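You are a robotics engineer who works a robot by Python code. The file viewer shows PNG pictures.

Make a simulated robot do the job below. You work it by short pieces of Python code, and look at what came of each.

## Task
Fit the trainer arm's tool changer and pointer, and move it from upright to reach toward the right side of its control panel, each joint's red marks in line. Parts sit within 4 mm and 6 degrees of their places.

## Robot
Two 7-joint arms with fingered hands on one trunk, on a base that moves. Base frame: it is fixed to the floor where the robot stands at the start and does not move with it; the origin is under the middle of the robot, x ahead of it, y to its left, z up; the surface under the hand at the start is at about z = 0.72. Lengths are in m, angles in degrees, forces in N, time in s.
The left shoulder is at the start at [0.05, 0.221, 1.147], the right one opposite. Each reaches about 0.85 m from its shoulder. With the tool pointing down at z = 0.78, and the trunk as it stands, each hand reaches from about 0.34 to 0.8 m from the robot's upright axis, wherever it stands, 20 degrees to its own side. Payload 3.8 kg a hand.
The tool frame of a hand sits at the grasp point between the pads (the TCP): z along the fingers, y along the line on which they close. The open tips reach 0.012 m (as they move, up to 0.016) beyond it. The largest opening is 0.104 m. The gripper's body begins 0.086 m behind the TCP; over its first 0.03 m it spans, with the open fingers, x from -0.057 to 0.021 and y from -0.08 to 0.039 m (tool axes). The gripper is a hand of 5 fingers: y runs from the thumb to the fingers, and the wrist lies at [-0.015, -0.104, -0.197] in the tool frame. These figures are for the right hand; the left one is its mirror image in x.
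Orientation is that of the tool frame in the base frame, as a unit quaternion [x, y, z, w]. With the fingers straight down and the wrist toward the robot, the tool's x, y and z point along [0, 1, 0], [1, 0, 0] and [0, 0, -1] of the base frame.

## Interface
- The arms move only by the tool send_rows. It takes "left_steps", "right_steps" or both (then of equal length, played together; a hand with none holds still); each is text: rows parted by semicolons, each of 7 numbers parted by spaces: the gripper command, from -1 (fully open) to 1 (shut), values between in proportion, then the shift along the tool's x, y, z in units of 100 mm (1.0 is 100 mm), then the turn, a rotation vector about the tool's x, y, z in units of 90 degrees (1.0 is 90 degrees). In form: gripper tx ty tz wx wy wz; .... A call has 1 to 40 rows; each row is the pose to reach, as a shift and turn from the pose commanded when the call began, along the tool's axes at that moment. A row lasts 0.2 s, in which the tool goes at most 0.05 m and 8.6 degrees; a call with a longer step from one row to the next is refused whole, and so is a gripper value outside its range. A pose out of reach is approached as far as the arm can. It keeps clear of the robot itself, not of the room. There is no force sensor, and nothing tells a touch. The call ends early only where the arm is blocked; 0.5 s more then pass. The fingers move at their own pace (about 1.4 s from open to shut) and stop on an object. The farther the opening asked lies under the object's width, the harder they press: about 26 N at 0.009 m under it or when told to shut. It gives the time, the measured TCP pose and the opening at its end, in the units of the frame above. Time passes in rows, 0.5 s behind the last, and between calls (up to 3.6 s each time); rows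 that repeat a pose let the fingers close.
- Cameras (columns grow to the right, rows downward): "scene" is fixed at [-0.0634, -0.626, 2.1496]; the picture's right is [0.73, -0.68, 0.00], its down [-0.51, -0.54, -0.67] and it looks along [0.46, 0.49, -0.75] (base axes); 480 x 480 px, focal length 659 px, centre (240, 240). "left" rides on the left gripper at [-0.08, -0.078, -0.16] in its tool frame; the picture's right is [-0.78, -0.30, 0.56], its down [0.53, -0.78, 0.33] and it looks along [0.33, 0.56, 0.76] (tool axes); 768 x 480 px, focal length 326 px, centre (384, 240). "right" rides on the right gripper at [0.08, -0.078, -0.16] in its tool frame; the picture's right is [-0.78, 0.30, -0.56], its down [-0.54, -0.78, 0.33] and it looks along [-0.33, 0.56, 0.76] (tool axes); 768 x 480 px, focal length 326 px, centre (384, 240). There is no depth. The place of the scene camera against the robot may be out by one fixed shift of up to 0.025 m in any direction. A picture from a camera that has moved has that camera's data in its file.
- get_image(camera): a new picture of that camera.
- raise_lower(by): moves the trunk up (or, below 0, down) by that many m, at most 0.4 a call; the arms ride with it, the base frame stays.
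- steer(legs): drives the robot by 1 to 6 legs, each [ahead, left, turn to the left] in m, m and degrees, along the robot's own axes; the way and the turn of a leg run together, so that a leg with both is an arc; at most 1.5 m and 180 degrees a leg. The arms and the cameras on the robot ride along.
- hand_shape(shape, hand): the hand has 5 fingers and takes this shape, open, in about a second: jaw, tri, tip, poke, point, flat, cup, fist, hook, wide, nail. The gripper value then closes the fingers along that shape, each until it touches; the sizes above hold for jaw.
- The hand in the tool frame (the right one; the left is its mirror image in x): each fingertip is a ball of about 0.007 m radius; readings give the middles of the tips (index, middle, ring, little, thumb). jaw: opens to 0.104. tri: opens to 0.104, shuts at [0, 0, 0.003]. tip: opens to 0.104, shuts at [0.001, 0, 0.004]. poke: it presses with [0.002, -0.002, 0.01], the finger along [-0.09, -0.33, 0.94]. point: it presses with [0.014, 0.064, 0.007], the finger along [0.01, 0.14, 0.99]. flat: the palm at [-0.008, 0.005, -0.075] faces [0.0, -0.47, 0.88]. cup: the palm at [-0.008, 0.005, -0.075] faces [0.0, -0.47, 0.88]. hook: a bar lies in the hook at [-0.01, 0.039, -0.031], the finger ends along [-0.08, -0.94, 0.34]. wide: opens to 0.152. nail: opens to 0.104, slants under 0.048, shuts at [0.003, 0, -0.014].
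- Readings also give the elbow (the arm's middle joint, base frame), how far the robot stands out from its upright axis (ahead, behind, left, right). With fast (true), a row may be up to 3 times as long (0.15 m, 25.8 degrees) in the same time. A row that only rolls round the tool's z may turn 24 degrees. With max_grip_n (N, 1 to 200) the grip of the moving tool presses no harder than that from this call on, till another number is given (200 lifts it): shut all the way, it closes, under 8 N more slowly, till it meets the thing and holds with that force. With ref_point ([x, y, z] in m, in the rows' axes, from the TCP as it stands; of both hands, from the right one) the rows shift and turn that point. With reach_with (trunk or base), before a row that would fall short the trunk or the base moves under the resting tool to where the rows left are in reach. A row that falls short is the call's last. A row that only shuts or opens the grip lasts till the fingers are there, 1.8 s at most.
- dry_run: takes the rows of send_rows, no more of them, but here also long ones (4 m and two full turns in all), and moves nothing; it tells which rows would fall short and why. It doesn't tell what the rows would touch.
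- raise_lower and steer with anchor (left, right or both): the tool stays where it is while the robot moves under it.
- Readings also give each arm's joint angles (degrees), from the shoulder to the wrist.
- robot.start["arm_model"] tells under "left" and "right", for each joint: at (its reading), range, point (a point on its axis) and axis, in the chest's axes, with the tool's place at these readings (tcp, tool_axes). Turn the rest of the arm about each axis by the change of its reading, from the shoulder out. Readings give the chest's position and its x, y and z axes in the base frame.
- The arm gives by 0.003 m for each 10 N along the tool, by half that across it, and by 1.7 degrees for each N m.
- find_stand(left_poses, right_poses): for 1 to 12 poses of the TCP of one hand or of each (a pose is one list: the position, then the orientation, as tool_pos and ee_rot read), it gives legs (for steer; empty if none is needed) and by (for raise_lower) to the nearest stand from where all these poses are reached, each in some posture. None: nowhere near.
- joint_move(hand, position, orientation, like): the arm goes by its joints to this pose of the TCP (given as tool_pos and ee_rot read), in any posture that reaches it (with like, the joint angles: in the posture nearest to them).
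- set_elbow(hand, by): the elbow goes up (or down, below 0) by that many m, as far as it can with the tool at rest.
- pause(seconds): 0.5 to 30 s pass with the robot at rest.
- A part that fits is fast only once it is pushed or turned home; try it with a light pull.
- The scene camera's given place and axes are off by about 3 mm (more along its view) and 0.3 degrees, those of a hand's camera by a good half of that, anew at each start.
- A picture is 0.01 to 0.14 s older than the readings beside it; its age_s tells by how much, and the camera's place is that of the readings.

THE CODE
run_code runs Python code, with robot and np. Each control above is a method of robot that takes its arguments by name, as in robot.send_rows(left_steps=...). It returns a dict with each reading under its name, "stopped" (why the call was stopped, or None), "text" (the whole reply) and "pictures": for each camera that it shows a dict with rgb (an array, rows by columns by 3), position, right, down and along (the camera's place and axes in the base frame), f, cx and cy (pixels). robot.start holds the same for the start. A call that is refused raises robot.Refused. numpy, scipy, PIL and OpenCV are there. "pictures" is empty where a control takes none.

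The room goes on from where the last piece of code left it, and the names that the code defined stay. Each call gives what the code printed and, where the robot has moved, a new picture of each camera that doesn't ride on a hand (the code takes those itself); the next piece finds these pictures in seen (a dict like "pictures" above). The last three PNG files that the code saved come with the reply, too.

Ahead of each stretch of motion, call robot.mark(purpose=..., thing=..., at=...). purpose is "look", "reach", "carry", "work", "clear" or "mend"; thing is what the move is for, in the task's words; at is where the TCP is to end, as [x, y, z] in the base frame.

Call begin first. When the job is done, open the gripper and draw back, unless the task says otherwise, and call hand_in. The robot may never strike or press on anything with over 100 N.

Request:
begin()

```text
The code runs in /workdir/runs/start0.
clock: 0.0
left_tool_pos: [0.4998, 0.2165, 0.9601]
left_ee_rot: [0.707, 0.707, 0.001, -0.001]
left_finger_gap: 0.1035
left_shape: jaw
left_fingertips: [[-0.0067, 0.0579, 0.0029], [0.0112, 0.0596, 0.0048], [0.0283, 0.0603, 0.0001], [0.0431, 0.0573, -0.019], [-0.0003, -0.0594, 0.0021]]
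left_joint angles: [34.3, 25.3, -9.1, 124.0, 23.7, -106.7, 21.9]
left_elbow: [0.1932, 0.3407, 0.9198]
right_tool_pos: [0.5386, -0.2546, 0.8837]
right_ee_rot: [0.707, 0.707, 0.0, -0.001]
right_finger_gap: 0.1036
right_shape: jaw
right_fingertips: [[0.0056, 0.0579, 0.0027], [-0.0105, 0.0593, 0.0041], [-0.0283, 0.0585, -0.0004], [-0.0431, 0.0572, -0.0187], [-0.0002, -0.059, 0.0018]]
right_joint angles: [31.2, 41.1, -17.4, 113.0, 32.7, -84.3, 27.8]
right_elbow: [0.1631, -0.4038, 0.9481]
trunk travel left (down, up): [-0.225, 0.231]
robot x, y, heading: [0.0039, 0.0006, -0.1]
stands out: [0.615, 0.316, 0.411, 0.485]
chest position: [0.0108, 0.0001, 1.1516]
chest axes: [[0.99, 0.0, -0.1411], [0.0, 1.0, 0.0], [0.1411, 0.0, 0.99]]
at 0 s; pictures: scene
```

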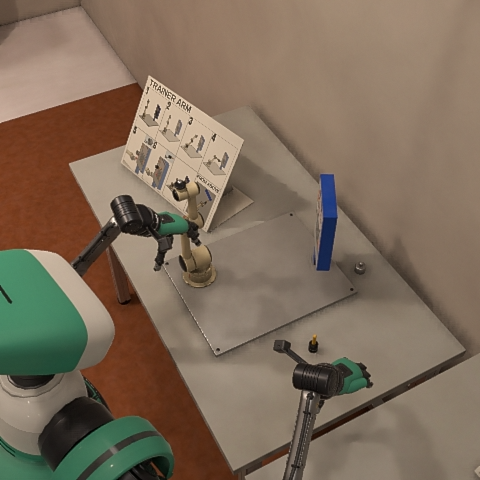

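```python
from PIL import Image
import json
def save(p,name,scale=1,crop=None):
    im=Image.fromarray(p['rgb'].astype(np.uint8))
    if crop: im=im.crop(crop)
    if scale!=1: im=im.resize((int(im.width*scale),int(im.height*scale)),Image.LANCZOS)
    im.save(name)
print(robot.start.keys())
print(robot.start['arm_model'])
P={}
for c in ['scene','left','right']:
    r=robot.get_image(camera=c)
    print(r['text'])
    P[c]=r['pictures'][c]
    print({k:v for k,v in P[c].items() if k!='rgb'})
save(P['scene'],'s.png',3,(60,40,480,440))
save(P['left'],'l.png',2)
save(P['right'],'r.png',2)
```

```text
dict_keys(['stopped', 'text', 'clock', 'left_tool_pos', 'left_ee_rot', 'left_finger_gap', 'left_shape', 'left_fingertips', 'left_joint angles', 'left_elbow', 'right_tool_pos', 'right_ee_rot', 'right_finger_gap', 'right_shape', 'right_fingertips', 'right_joint angles', 'right_elbow', 'trunk travel left (down, up)', 'robot x, y, heading', 'stands out', 'chest position', 'chest axes', 'pictures', 'arm_model'])
{'left': {'at': [34.31, 25.3, -9.11, 123.97, 23.7, -106.73, 21.92], 'range': [[-66.0, 170.0], [-23.0, 147.0], [-147.0, 147.0], [2.0, 144.0], [-164.0, 164.0], [-115.0, 115.0], [-172.0, 172.0]], 'point': [[0.0397, 0.1521, 0.0002], [0.0397, 0.2211, 0.0002], [0.0844, 0.2586, -0.0652], [0.2138, 0.3417, -0.203], [0.2848, 0.3123, -0.1256], [0.3792, 0.2325, 0.0601], [0.4182, 0.2325, 0.0212]], 'axis': [[0.0, -1.0, 0.0], [0.8258, 0.0, 0.5639], [-0.5098, -0.4274, 0.7466], [0.1072, -0.8927, -0.4378], [-0.423, 0.3575, -0.8326], [-0.2634, -0.9277, -0.2645], [-0.7085, 0.0, 0.7057]], 'slides': [False, False, False, False, False, False, False], 'tcp': [0.5104, 0.2175, -0.1205], 'tool_axes': [[-0.0001, 1.0, 0.0], [0.99, 0.0001, 0.1411], [0.1411, 0.0, -0.99]]}, 'right': {'at': [31.25, 41.07, -17.39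, 113.01, 32.67, -84.3, 27.78], 'range': [[-66.0, 170.0], [-23.0, 147.0], [-147.0, 147.0], [2.0, 144.0], [-164.0, 164.0], [-115.0, 115.0], [-172.0, 172.0]], 'point': [[0.0397, -0.1521, 0.0002], [0.0397, -0.2211, 0.0002], [0.074, -0.2786, -0.0562], [0.1811, -0.4063, -0.1783], [0.2749, -0.3728, -0.134], [0.4292, -0.2693, -0.0106], [0.4682, -0.2693, -0.0494]], 'axis': [[0.0, -1.0, 0.0], [-0.8548, 0.0, -0.5189], [0.3912, -0.657, -0.6444], [-0.0698, -0.7194, 0.6911], [0.6917, 0.4642, 0.5532], [0.3292, -0.8845, 0.3306], [0.7083, -0.0002, -0.7059]], 'slides': [False, False, False, False, False, False, False], 'tcp': [0.5604, -0.2544, -0.1912], 'tool_axes': [[-0.0002, 1.0, -0.0005], [0.99, 0.0003, 0.1408], [0.1408, -0.0005, -0.99]]}}
taken
{'position': array([-0.0634, -0.626 ,  2.1496]), 'right': array([ 0.7289, -0.6847,  0.    ]), 'down': array([-0.5109, -0.5438, -0.6658]), 'along': array([ 0.4558,  0.4852, -0.7462]), 'f': 659.4, 'cx': 240.0, 'cy': 240.0, 'age_s': 0.055}
taken
{'position': array([0.4221, 0.1378, 1.1203]), 'right': array([-0.2963, -0.7759, -0.5569]), 'down': array([-0.7779,  0.5343, -0.3306]), 'along': array([ 0.5541,  0.3352, -0.7619]), 'f': 326.2, 'cx': 384.0, 'cy': 240.0, 'age_s': 0.03}
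taken
{'position': array([ 0.4617, -0.1728,  1.0435]), 'right': array([ 0.2954, -0.7761,  0.5572]), 'down': array([-0.7763, -0.5349, -0.3334]), 'along': array([ 0.5568, -0.3341, -0.7605]), 'f': 326.2, 'cx': 384.0, 'cy': 240.0, 'age_s': 0.036}
at 0 s; pictures: s.png, l.png, r.png
```

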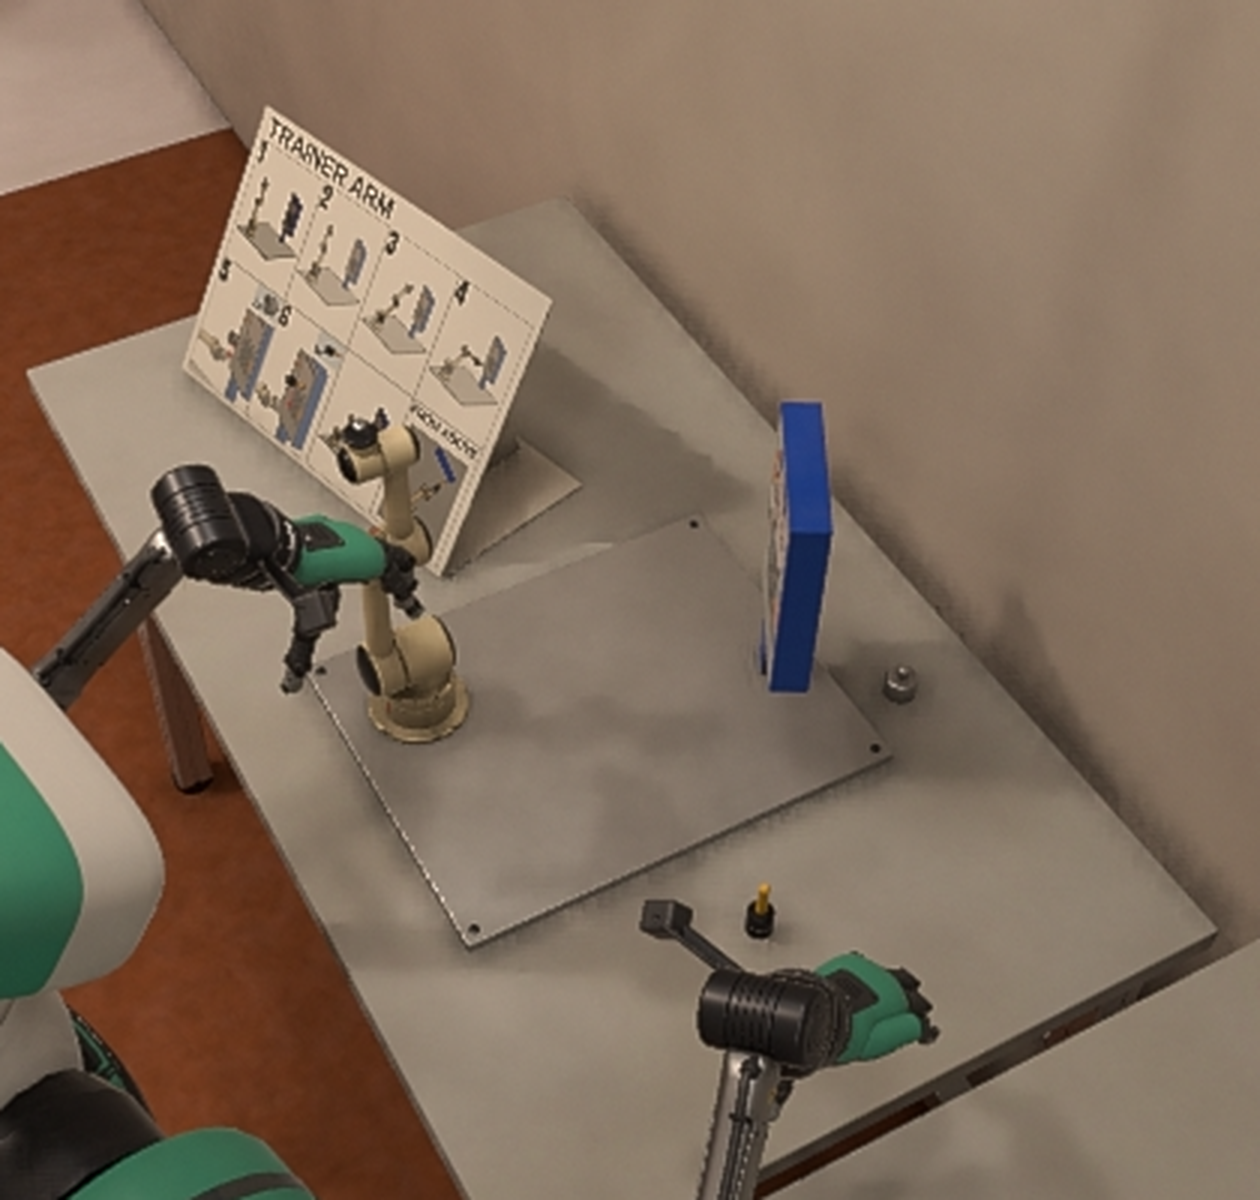

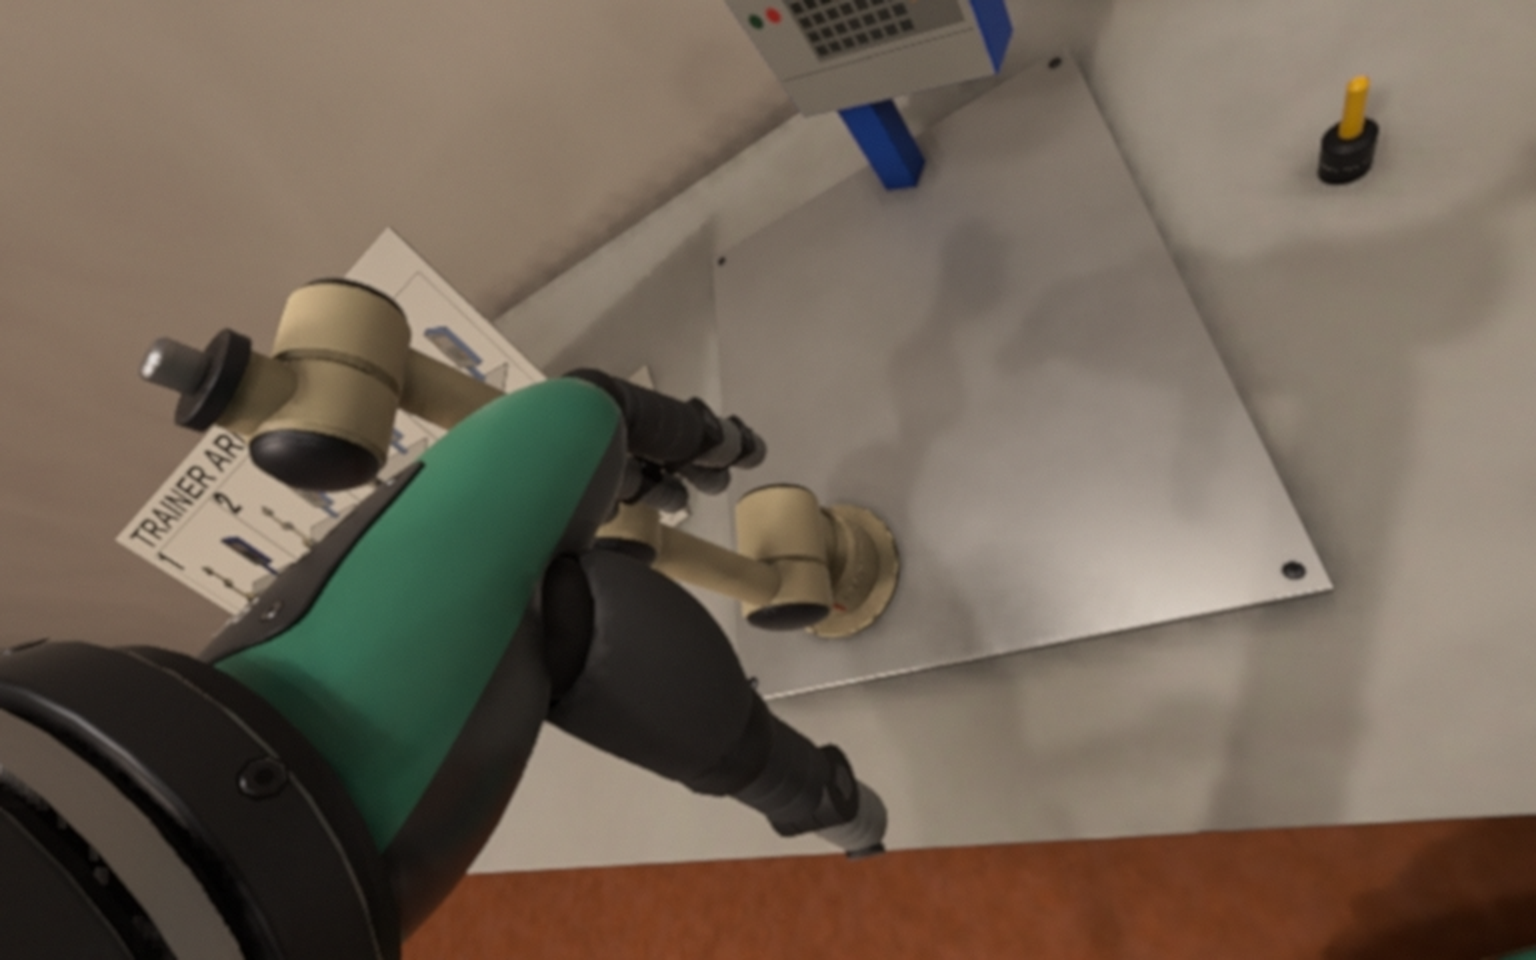

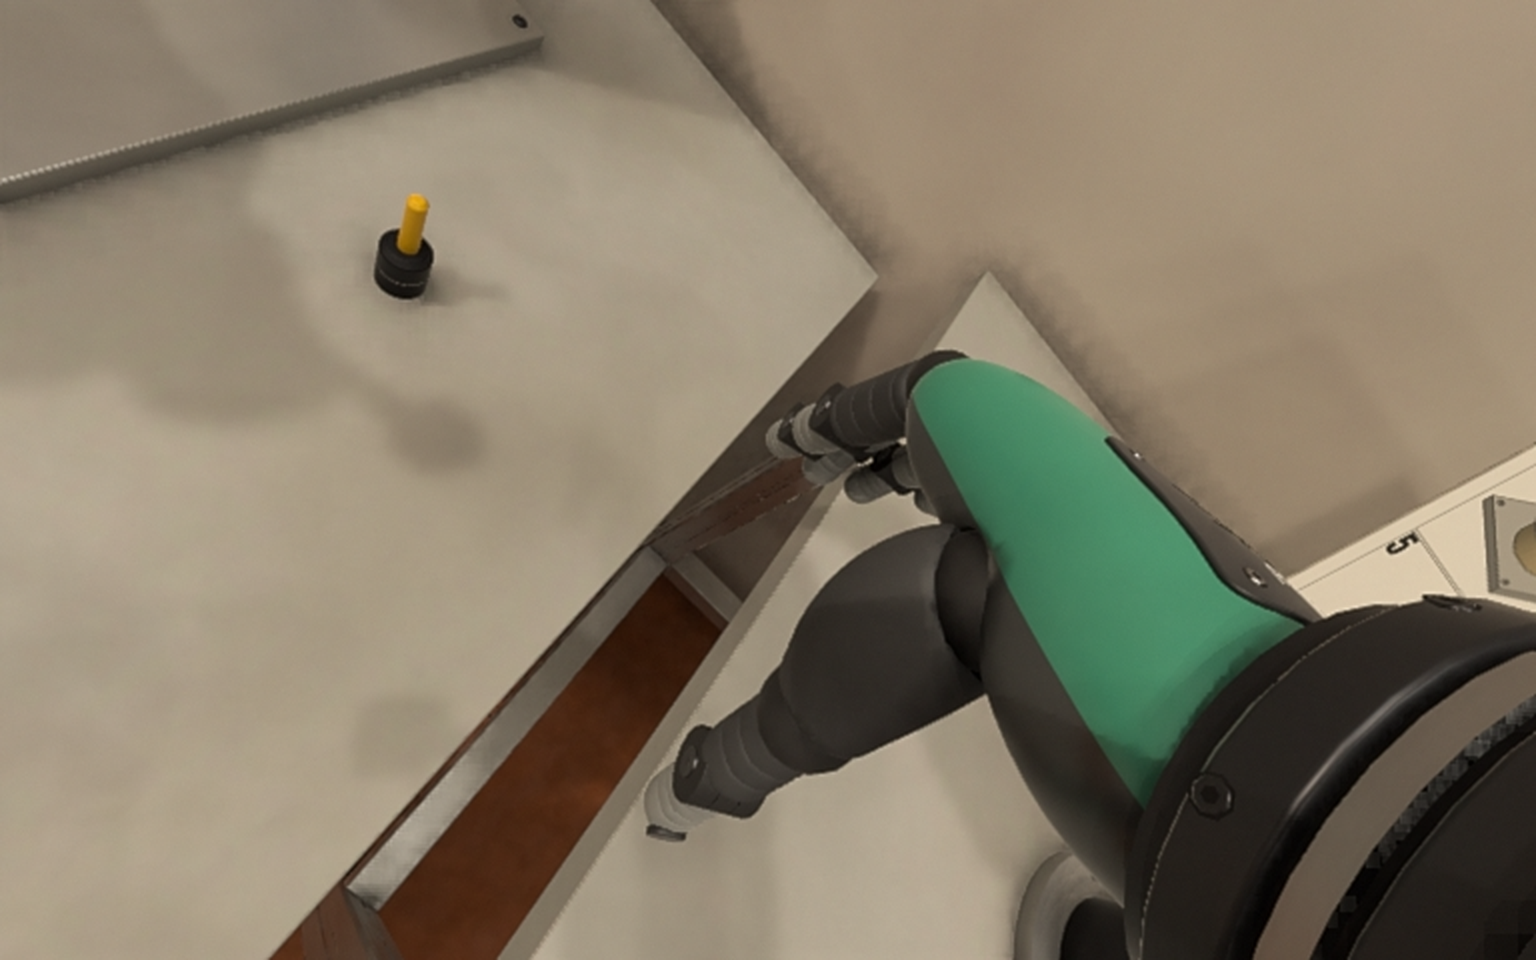

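```python
import cv2
from scipy.spatial.transform import Rotation as Rot
np.set_printoptions(precision=4,suppress=True)
def ray(p,u,v):
    d=np.array(p['right'])*(u-p['cx'])/p['f']+np.array(p['down'])*(v-p['cy'])/p['f']+np.array(p['along'])
    return np.array(p['position']),d/np.linalg.norm(d)
def onz(p,u,v,z):
    o,d=ray(p,u,v); return o+d*(z-o[2])/d[2]
def proj(p,X):
    X=np.array(X)-p['position']
    z=X@p['along']
    return np.stack([p['cx']+p['f']*(X@p['right'])/z,p['cy']+p['f']*(X@p['down'])/z],-1)
def tri(obs):
    A=np.zeros((3,3));b=np.zeros(3)
    for p,u,v in obs:
        o,d=ray(p,u,v);M=np.eye(3)-np.outer(d,d);A+=M;b+=M@o
    X=np.linalg.solve(A,b)
    return X,[np.round(proj(p,X)-[u,v],1) for p,u,v in obs]
def avg(c,n=6):
    ps=[robot.get_image(camera=c)['pictures'][c] for i in range(n)]
    p=dict(ps[0]); p['rgb']=np.mean([q['rgb'].astype(float) for q in ps],0).round().astype(np.uint8)
    return p
S0=avg('scene',10); L0=avg('left',4); R0=avg('right',4)
sc=lambda x,y:(60+x/3,40+y/3)
src=np.float32([sc(267,106),sc(552,299),sc(440,574),sc(184,368)])-0.5
H=cv2.getPerspectiveTransform(src,np.float32([[0,0],[1400,0],[1400,1000],[0,1000]]))
Image.fromarray(cv2.warpPerspective(S0['rgb'],H,(1400,1000),flags=cv2.INTER_CUBIC)).save('a.png')
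save(S0,'b.png',8,(140,160,260,300))
save(S0,'c.png',6,(270,160,390,370))
print('plate corner near right',tri([(S0,*sc(470,946)),(L0,1333/2,588/2)]))
print('plate screw near right',tri([(S0,*sc(474,929)),(L0,1293/2,570/2)]))
print('plate screw far right',tri([(S0,*sc(875,748)),(L0,1055/2,62/2),(R0,519/2,21/2)]))
print('plate screw far left',tri([(S0,*sc(693,523)),(L0,721/2,261/2)]))
print('pointer tip',tri([(S0,*sc(765,886)),(L0,1360/2,80/2),(R0,419/2,200/2)]))
print('flange pin',tri([(S0,*sc(362,425)),(L0,152/2,360/2)]))
```

```text
plate corner near right (array([0.4843, 0.0585, 0.7314]), [array([-4.6,  2.1]), array([ -4.1, -13.5])])
plate screw near right (array([0.4976, 0.067 , 0.7331]), [array([-4.2,  2.2]), array([ -3.9, -12.2])])
plate screw far right (array([ 0.896 , -0.0342,  0.7212]), [array([-3.3,  1.9]), array([-5.6, -1.6]), array([6.9, 4.5])])
plate screw far left (array([1.0108, 0.2883, 0.6927]), [array([0.2, 0.9]), array([-1.2, -0.2])])
pointer tip (array([ 0.6801, -0.088 ,  0.7757]), [array([-4.6,  3. ]), array([-8.5, -5.1]), array([9.1, 2. ])])
flange pin (array([0.6038, 0.3033, 1.0869]), [array([-4.5, -0.8]), array([ 14. , -15.3])])
at 0 s; pictures: a.png, b.png, c.png
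```

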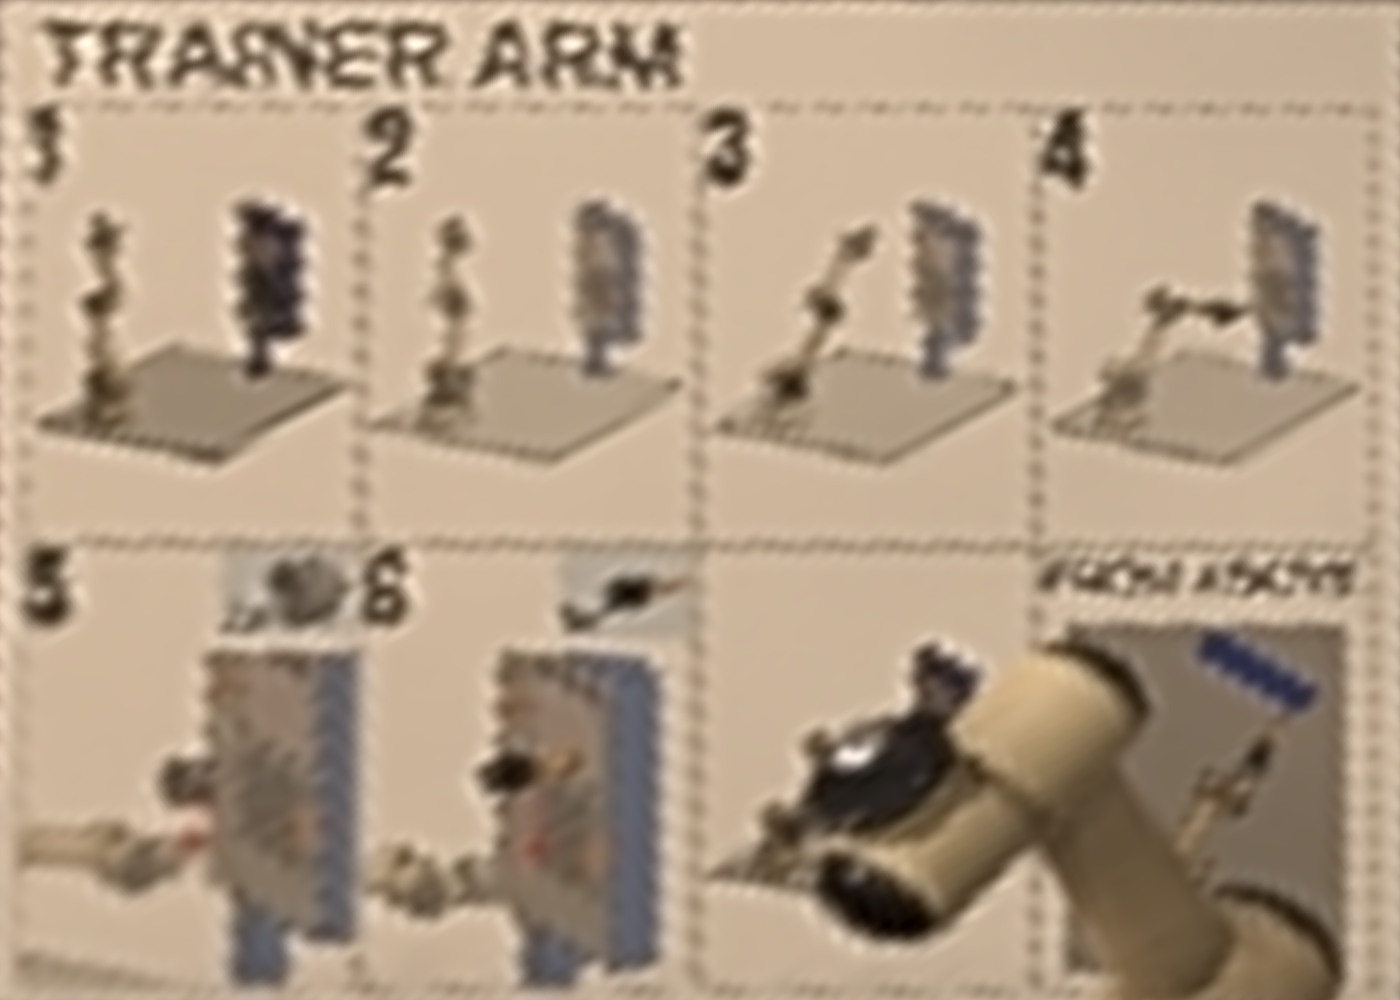

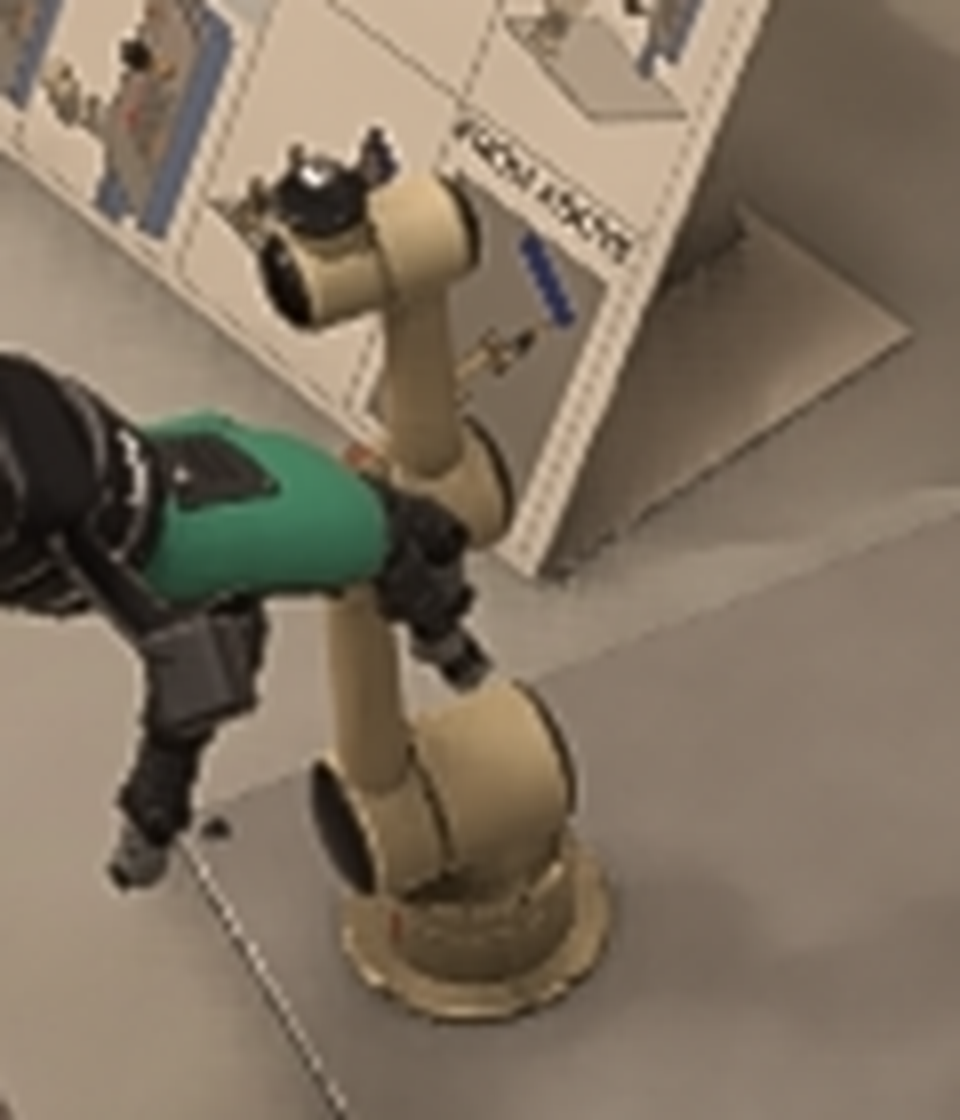

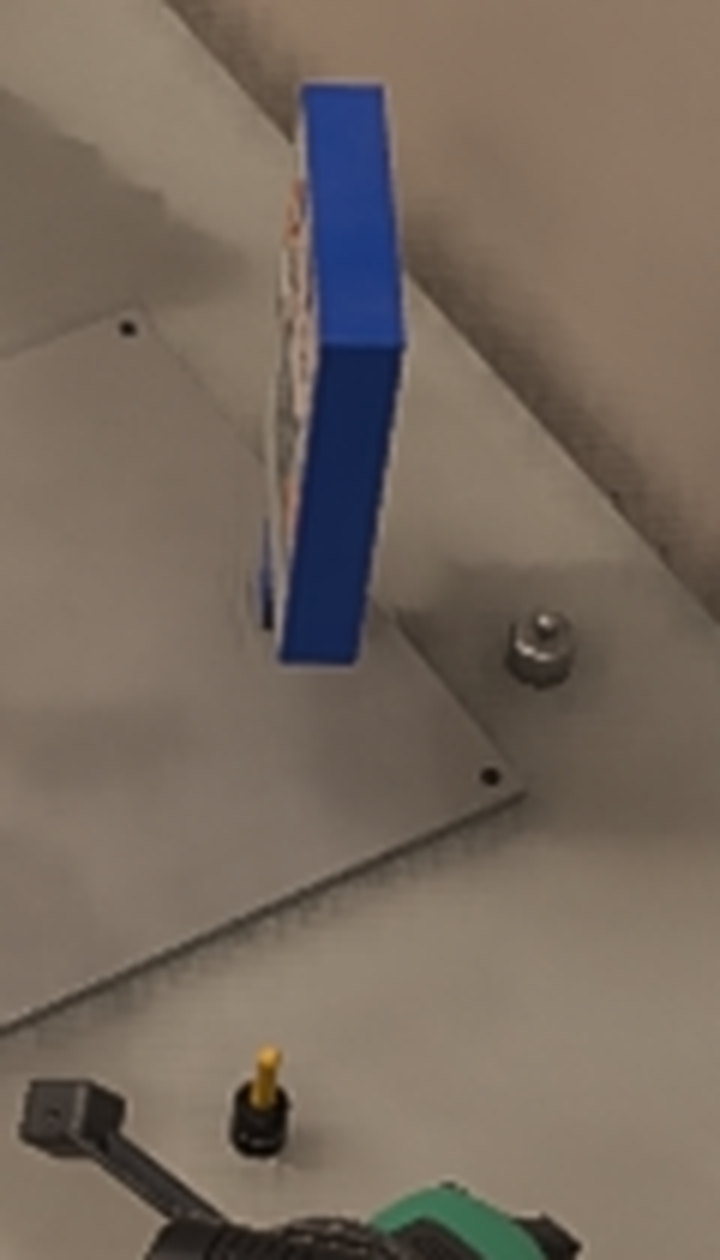

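```python
print('plate screw far right',tri([(L0,1055/2,62/2),(R0,519/2,21/2)]))
print('pointer tip',tri([(L0,1360/2,80/2),(R0,419/2,200/2)]))
save(L0,'a.png',6,(50,120,260,270))
save(L0,'b.png',8,(290,220,470,340))
im=Image.new('RGB',(1400,900))
im.paste(Image.fromarray(L0['rgb']).crop((640,20,710,110)).resize((700,900),Image.BICUBIC),(0,0))
im.paste(Image.fromarray(R0['rgb']).crop((170,80,240,170)).resize((700,900),Image.BICUBIC),(700,0))
im.save('c.png')
```

```text
plate screw far right (array([ 0.8719, -0.0319,  0.7351]), [array([-0.5, -1.3]), array([-1. ,  1.3])])
pointer tip (array([ 0.6673, -0.0845,  0.7823]), [array([-1.3, -2.3]), array([-1.9,  2.3])])
at 0 s; pictures: a.png, b.png, c.png
```

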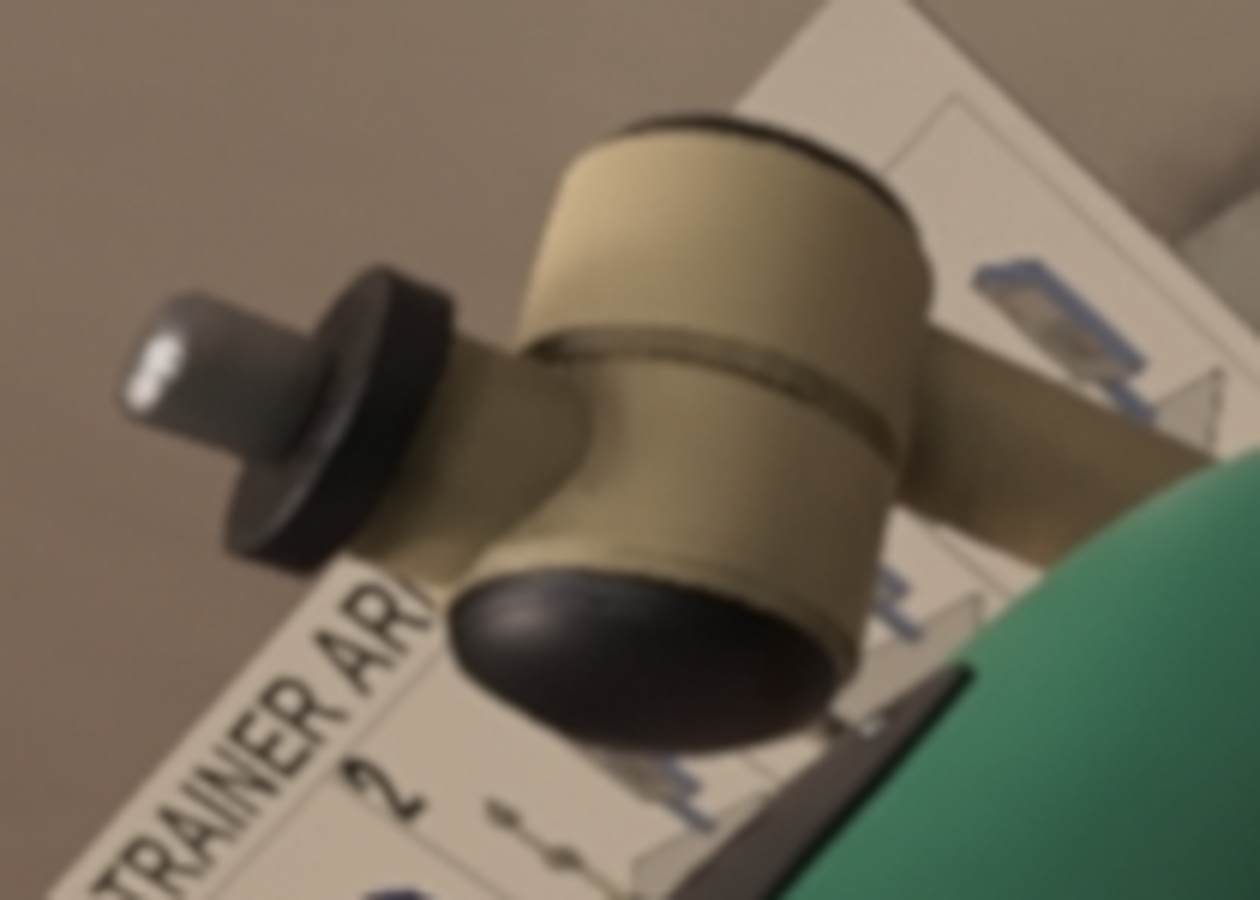

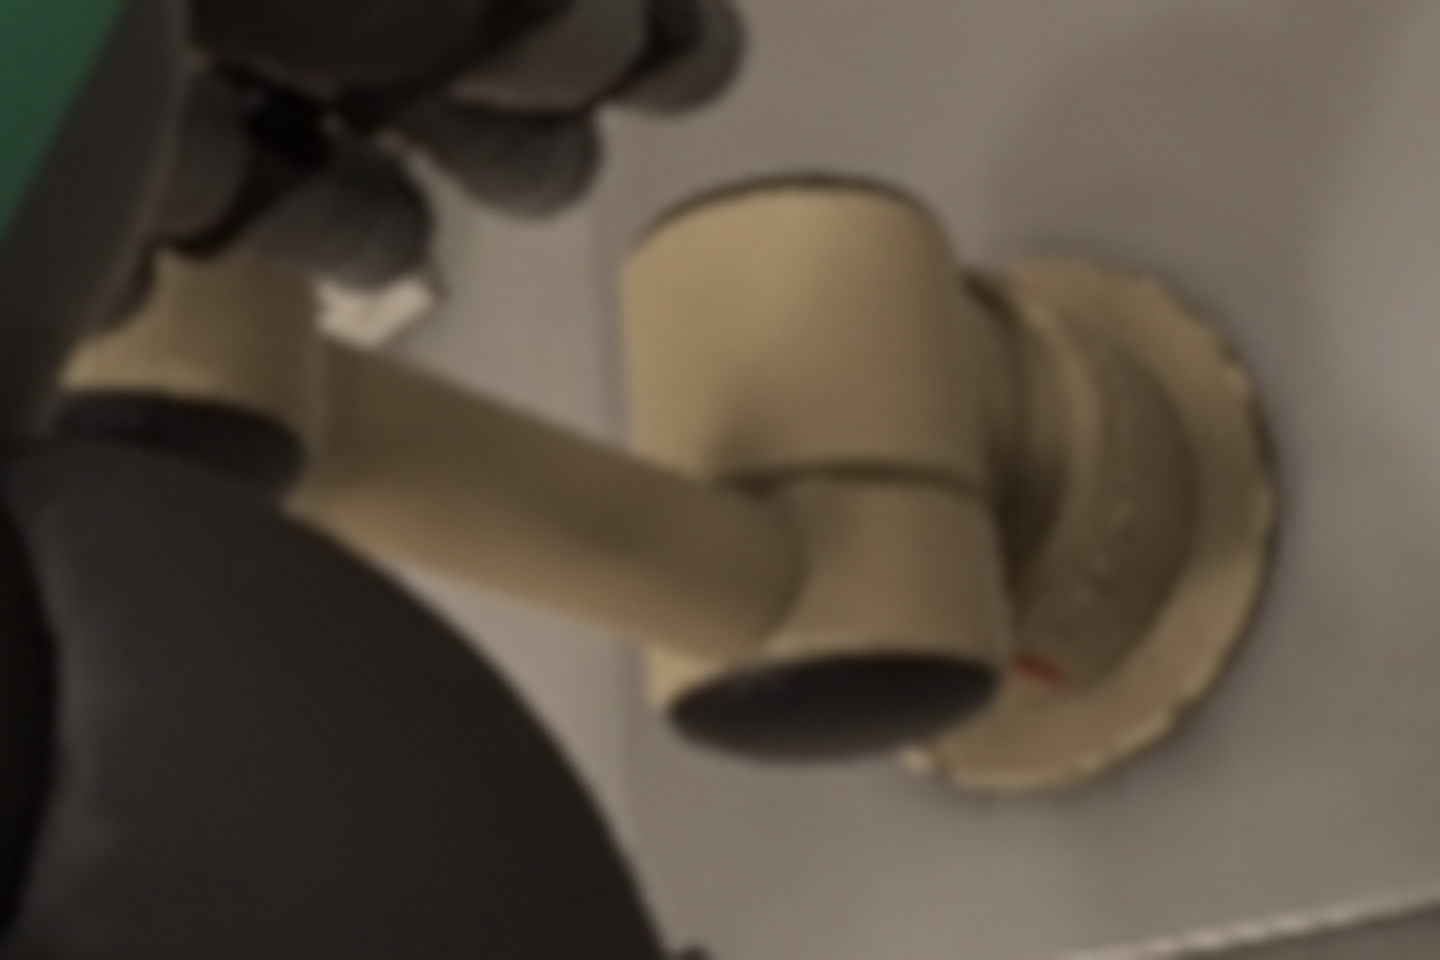

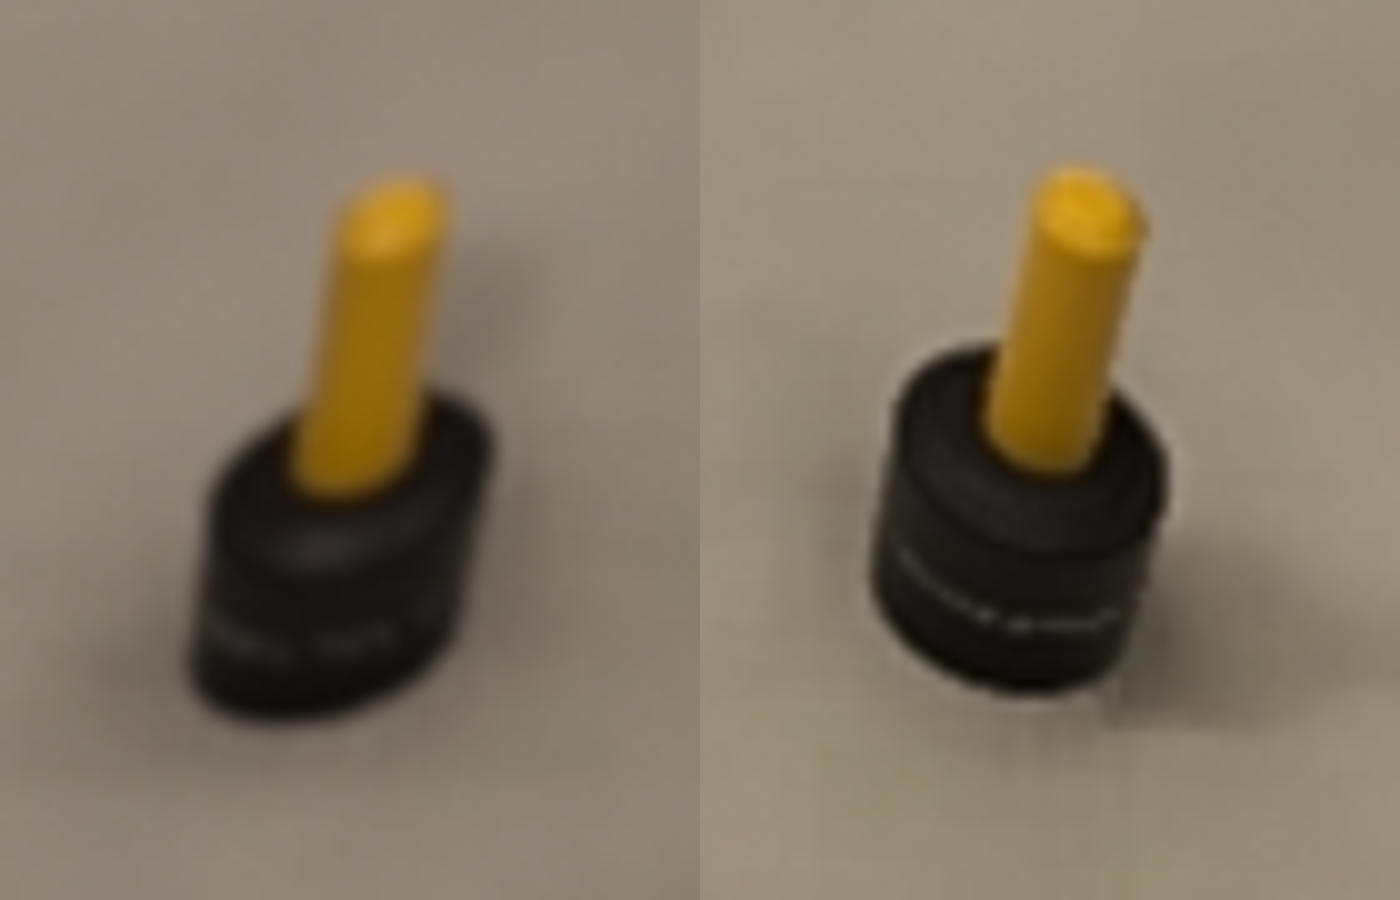

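```python
from scipy.optimize import least_squares
def toolT(r,h):
    return np.array(r[h+'_tool_pos']),Rot.from_quat(r[h+'_ee_rot']).as_matrix()
def adj(p,dt,dr):
    q=dict(p);R=Rot.from_rotvec(dr).as_matrix()
    q['position']=p['position']+dt
    for k in('right','down','along'): q[k]=R@p[k]
    return q
obs={'ptip':[('S',314.5,336.2),('L',679.2,41.5),('R',208.7,101.0)],
'sFR':[('S',351.7,289.3),('L',527.5,31),('R',259.5,10.5)],
'sFL':[('S',291.3,214.7),('L',360.5,130.5)],
'sNR':[('S',218,349.7),('L',646.5,285)],
'pin':[('S',179.5,181.3),('L',75,178.7)],
'shTR':[('S',244,139.7),('L',194,113.5)],
'shTL':[('S',149,75.3),('L',58.5,270)],
'tabFR':[('S',465.7,350.7),('R',438.5,137.5)],
'panBR':[('S',316.5,270.3),('L',498.5,36.5)],
}
pl,Rl=toolT(robot.start,'left')
ft=np.array(robot.start['left_fingertips'])@Rl.T+pl
cams={'S':S0,'L':L0,'R':R0}
names=list(obs)
X0=np.array([tri([(cams[c],u,v) for c,u,v in obs[n]])[0] for n in names])
def unpack(x):
    return {c:adj(cams[c],x[6*i:6*i+3],x[6*i+3:6*i+6]) for i,c in enumerate('SLR')},x[18:].reshape(-1,3)
def res(x):
    C,X=unpack(x);r=[]
    for n,Y in zip(names,X):
        for c,u,v in obs[n]: r+=list((proj(C[c],Y)-[u,v])/0.6)
    r+=list((proj(C['S'],ft[4])-[157.2,267.7])/1.0)+list((proj(C['S'],ft[0])-[198.1,242.7])/1.0)
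    r+=list(x[0:3]/0.015)+list(x[3:6]/0.005)+list(x[6:9]/0.002)+list(x[9:12]/0.004)+list(x[12:15]/0.002)+list(x[15:18]/0.004)
    r+=[(X[1,2]-X[2,2])/0.0005,(X[1,2]-X[3,2])/0.0005,(X[7,2]-0.72)/0.005]
    return np.array(r)
sol=least_squares(res,np.r_[np.zeros(18),X0.ravel()])
print(sol.x[:18].reshape(3,6),np.round(sol.fun,1))
C,X=unpack(sol.x)
for n,Y in zip(names,X): print(n,Y)
S=C['S'];Sadj=sol.x[:6]
zt=X[7,2];zp=X[1,2]
print('changer',onz(S,270+539/6,160+668/6,zt),'pointer',onz(S,270+259/6,160+1137/6,zt))
print('base',onz(S,140+477/8,160+925/8,zp+0.003),onz(C['L'],290+1040/8,220+525/8,zp+0.003))
for n,(u,v) in {'tNL':sc(27,371),'tFL':sc(562,196),'edge':sc(470,1195),'pNR':sc(470,946),'pFR':sc(893,757),'pFL':sc(700,512),'pNL':sc(305,672),'shBL':sc(184,368),'shBR':sc(440,574)}.items(): print(n,onz(S,u,v,zt if n[0]!='p' else zp))
```

```text
[[-0.0096  0.0086 -0.0191 -0.0001 -0.0006  0.0077]
 [ 0.0014 -0.001  -0.     -0.0019 -0.0001  0.001 ]
 [-0.0021 -0.0008 -0.0009 -0.001   0.0027 -0.0028]] [ 0.4 -0.1 -0.1 -0.2 -0.3  0.2  0.2  0.5 -0.1  0.4  0.2 -0.1 -0.3 -0.4
  0.3 -0.1 -0.5 -0.3  0.1 -0.2 -0.  -0.   0.  -0.   0.1  0.1 -0.1  0.
 -0.1  0.   0.  -0.  -0.1 -0.6  0.2  0.4  0.  -0.   0.   0.   0.2  0.4
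  0.1  1.1 -0.6  0.6 -1.3 -0.  -0.1  1.5  0.7 -0.5 -0.  -0.5 -0.   0.3
 -1.1 -0.4 -0.5 -0.3  0.7 -0.7  0.   0.1 -0.5]
ptip [ 0.6673 -0.0855  0.7795]
sFR [ 0.8739 -0.0335  0.7322]
sFL [0.9544 0.2707 0.7322]
sNR [0.4881 0.0694 0.7322]
pin [0.5771 0.2889 1.093 ]
shTR [0.8775 0.3932 0.9832]
shTL [0.8734 0.8079 0.982 ]
tabFR [ 0.9474 -0.3458  0.7175]
panBR [0.7925 0.0299 0.8243]
changer [ 0.9481 -0.0009  0.7175] pointer [ 0.6692 -0.0856  0.7175]
base [0.6054 0.2759 0.7352] [0.6059 0.2797 0.7352]
tNL [0.6044 0.9206 0.7175]
tFL [1.2338 0.7564 0.7175]
edge [ 0.3365 -0.0979  0.7175]
pNR [0.4749 0.0584 0.7322]
pFR [ 0.8782 -0.0502  0.7322]
pFL [0.9702 0.2769 0.7322]
pNL [0.5567 0.3799 0.7322]
shBL [0.7304 0.8108 0.7175]
shBR [0.7359 0.3988 0.7175]
at 0 s; pictures: none, as the robot has not moved
```

```python
def zat(p,u,v,xy):
    o,d=ray(p,u,v); t=((np.array(xy)-o[:2])@d[:2])/(d[:2]@d[:2]); return o+t*d
c6=lambda x,y:(270+x/6,160+y/6)
T=zat(S,*c6(320,345),[0.7925,0.0299]);print(T)
for q in [(302,87),(382,87),(405,345),(320,345)]: print(onz(S,*c6(*q),T[2]))
print('post',onz(C['L'],886/2,188/2,zp),onz(C['L'],917/2,186/2,zp),onz(C['L'],924/2,160/2,zp))
print('panel BL',onz(C['L'],805/2,116/2,0.8243))
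print('changer top',zat(S,*c6(545,622),[0.948,-0.001]), 'width',(572-508)/6/659.4*np.dot(np.array([0.948,0,0.73])-S['position'],S['along']))
print('ptr width',(289-232)/6/659.4*np.dot(np.array([0.669,-0.085,0.73])-S['position'],S['along']))
def Rdown(yaw,tilt=0,pitch=0):
    # yaw: heading of tool y ; tilt about tool y ; pitch about tool x
    R=Rot.from_euler('z',yaw,degrees=True).as_matrix()@np.array([[0,1,0],[1,0,0],[0,0,-1.]])
    return R@Rot.from_euler('y',tilt,degrees=True).as_matrix()@Rot.from_euler('x',pitch,degrees=True).as_matrix()
def pose(p,R): return [float(x) for x in list(p)+list(Rot.from_matrix(R).as_quat())]
for yaw in [0,30,45,60,75,90]:
    r=robot.find_stand(right_poses=[pose([0.948,0,0.735],Rdown(yaw))]);print(yaw,r['text'])
for yaw in [0,30,60,90]:
    r=robot.find_stand(right_poses=[pose([0.577,0.289,1.12],Rdown(yaw))]);print(yaw,r['text'])
```

```text
[0.7919 0.0307 1.0187]
[0.8957 0.1356 1.0187]
[0.92   0.1131 1.0187]
[0.8162 0.0083 1.0187]
[0.7919 0.0307 1.0187]
post [0.8845 0.1125 0.7322] [0.8625 0.0931 0.7322] [0.8816 0.077  0.7322]
panel BL [0.8956 0.1333 0.8243]
changer top [0.9471 0.0005 0.7501] width 0.02925337590301257
ptr width 0.023636560470493267
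0 legs: [[0.15, 0.15, 0.0], [0.0, 0.0, 15.0]]
by: -0.2
30 legs: [[0.15, 0.15, 0.0], [0.0, 0.0, 30.0]]
by: -0.2
45 legs: [[0.15, 0.15, 0.0], [0.0, 0.0, 30.0]]
by: -0.2
60 legs: [[0.15, 0.15, 0.0], [0.0, 0.0, 30.0]]
by: -0.2
75 legs: [[0.15, 0.15, 0.0], [0.0, 0.0, 30.0]]
by: -0.2
90 legs: None
by: None
0 legs: [[0.15, 0.15, 0.0]]
by: 0.0
30 legs: [[0.075, 0.15, 0.0]]
by: 0.0
60 legs: [[0.15, 0.15, 0.0]]
by: 0.0
90 legs: [[0.15, 0.15, 0.0]]
by: 0.1
at 0 s; pictures: scene
```

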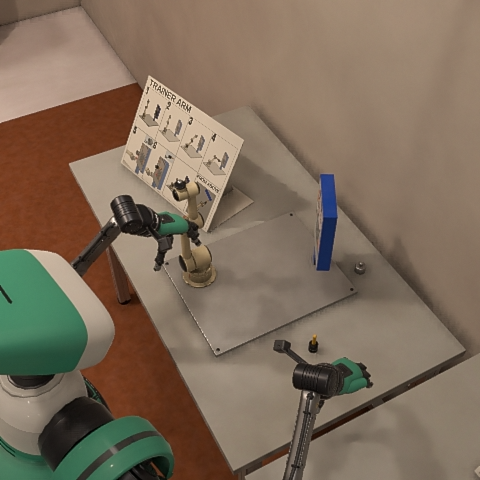

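```python
print('wheel',onz(S,88,385,0.1),onz(S,88,385,0.2), 'leg',onz(S,124,302,0.0))
print(Rdown(45,15),Rdown(45,-15))
for tilt in [0,15,-15,25,-25]:
  for yaw in [15,30,45,60]:
    r=robot.find_stand(right_poses=[pose([0.948,0,0.732],Rdown(yaw,tilt))]);print(tilt,yaw,r['text'].replace('\n',' '))
save(S0,'a.png',4,(0,230,260,480))
```

```text
wheel [0.3181 0.5763 0.1   ] [0.2989 0.5176 0.2   ] leg [0.6535 0.849  0.    ]
[[-0.683   0.7071 -0.183 ]
 [ 0.683   0.7071  0.183 ]
 [ 0.2588  0.     -0.9659]] [[-0.683   0.7071  0.183 ]
 [ 0.683   0.7071 -0.183 ]
 [-0.2588  0.     -0.9659]]
0 15 legs: [[0.15, 0.15, 0.0], [0.0, 0.0, 30.0]] by: -0.2
0 30 legs: [[0.15, 0.15, 0.0], [0.0, 0.0, 30.0]] by: -0.2
0 45 legs: [[0.15, 0.15, 0.0], [0.0, 0.0, 30.0]] by: -0.2
0 60 legs: [[0.15, 0.15, 0.0], [0.0, 0.0, 30.0]] by: -0.2
15 15 legs: [[0.15, 0.15, 0.0], [0.0, 0.0, 30.0]] by: -0.2
15 30 legs: [[0.15, 0.15, 0.0], [0.0, 0.0, 30.0]] by: -0.2
15 45 legs: [[0.15, 0.15, 0.0], [0.0, 0.0, 30.0]] by: -0.2
15 60 legs: [[0.15, 0.15, 0.0], [0.0, 0.0, 30.0]] by: -0.2
-15 15 legs: [[0.15, 0.15, 0.0], [0.0, 0.0, 15.0]] by: -0.2
-15 30 legs: [[0.15, 0.15, 0.0], [0.0, 0.0, 15.0]] by: -0.2
-15 45 legs: [[0.15, 0.15, 0.0], [0.0, 0.0, 15.0]] by: -0.2
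-15 60 legs: [[0.15, 0.15, 0.0], [0.0, 0.0, 30.0]] by: -0.2
25 15 legs: [[0.15, 0.15, 0.0], [0.0, 0.0, 30.0]] by: -0.2
25 30 legs: [[0.15, 0.15, 0.0], [0.0, 0.0, 30.0]] by: -0.2
25 45 legs: [[0.15, 0.15, 0.0], [0.0, 0.0, 30.0]] by: -0.2
25 60 legs: None by: None
-25 15 legs: [[0.15, 0.15, 0.0], [0.0, 0.0, 15.0]] by: -0.2
-25 30 legs: [[0.15, 0.15, 0.0], [0.0, 0.0, 15.0]] by: -0.2
-25 45 legs: [[0.15, 0.15, 0.0], [0.0, 0.0, 15.0]] by: -0.2
-25 60 legs: [[0.15, 0.15, 0.0], [0.0, 0.0, 15.0]] by: -0.2
at 0 s; pictures: scene, a.png
```

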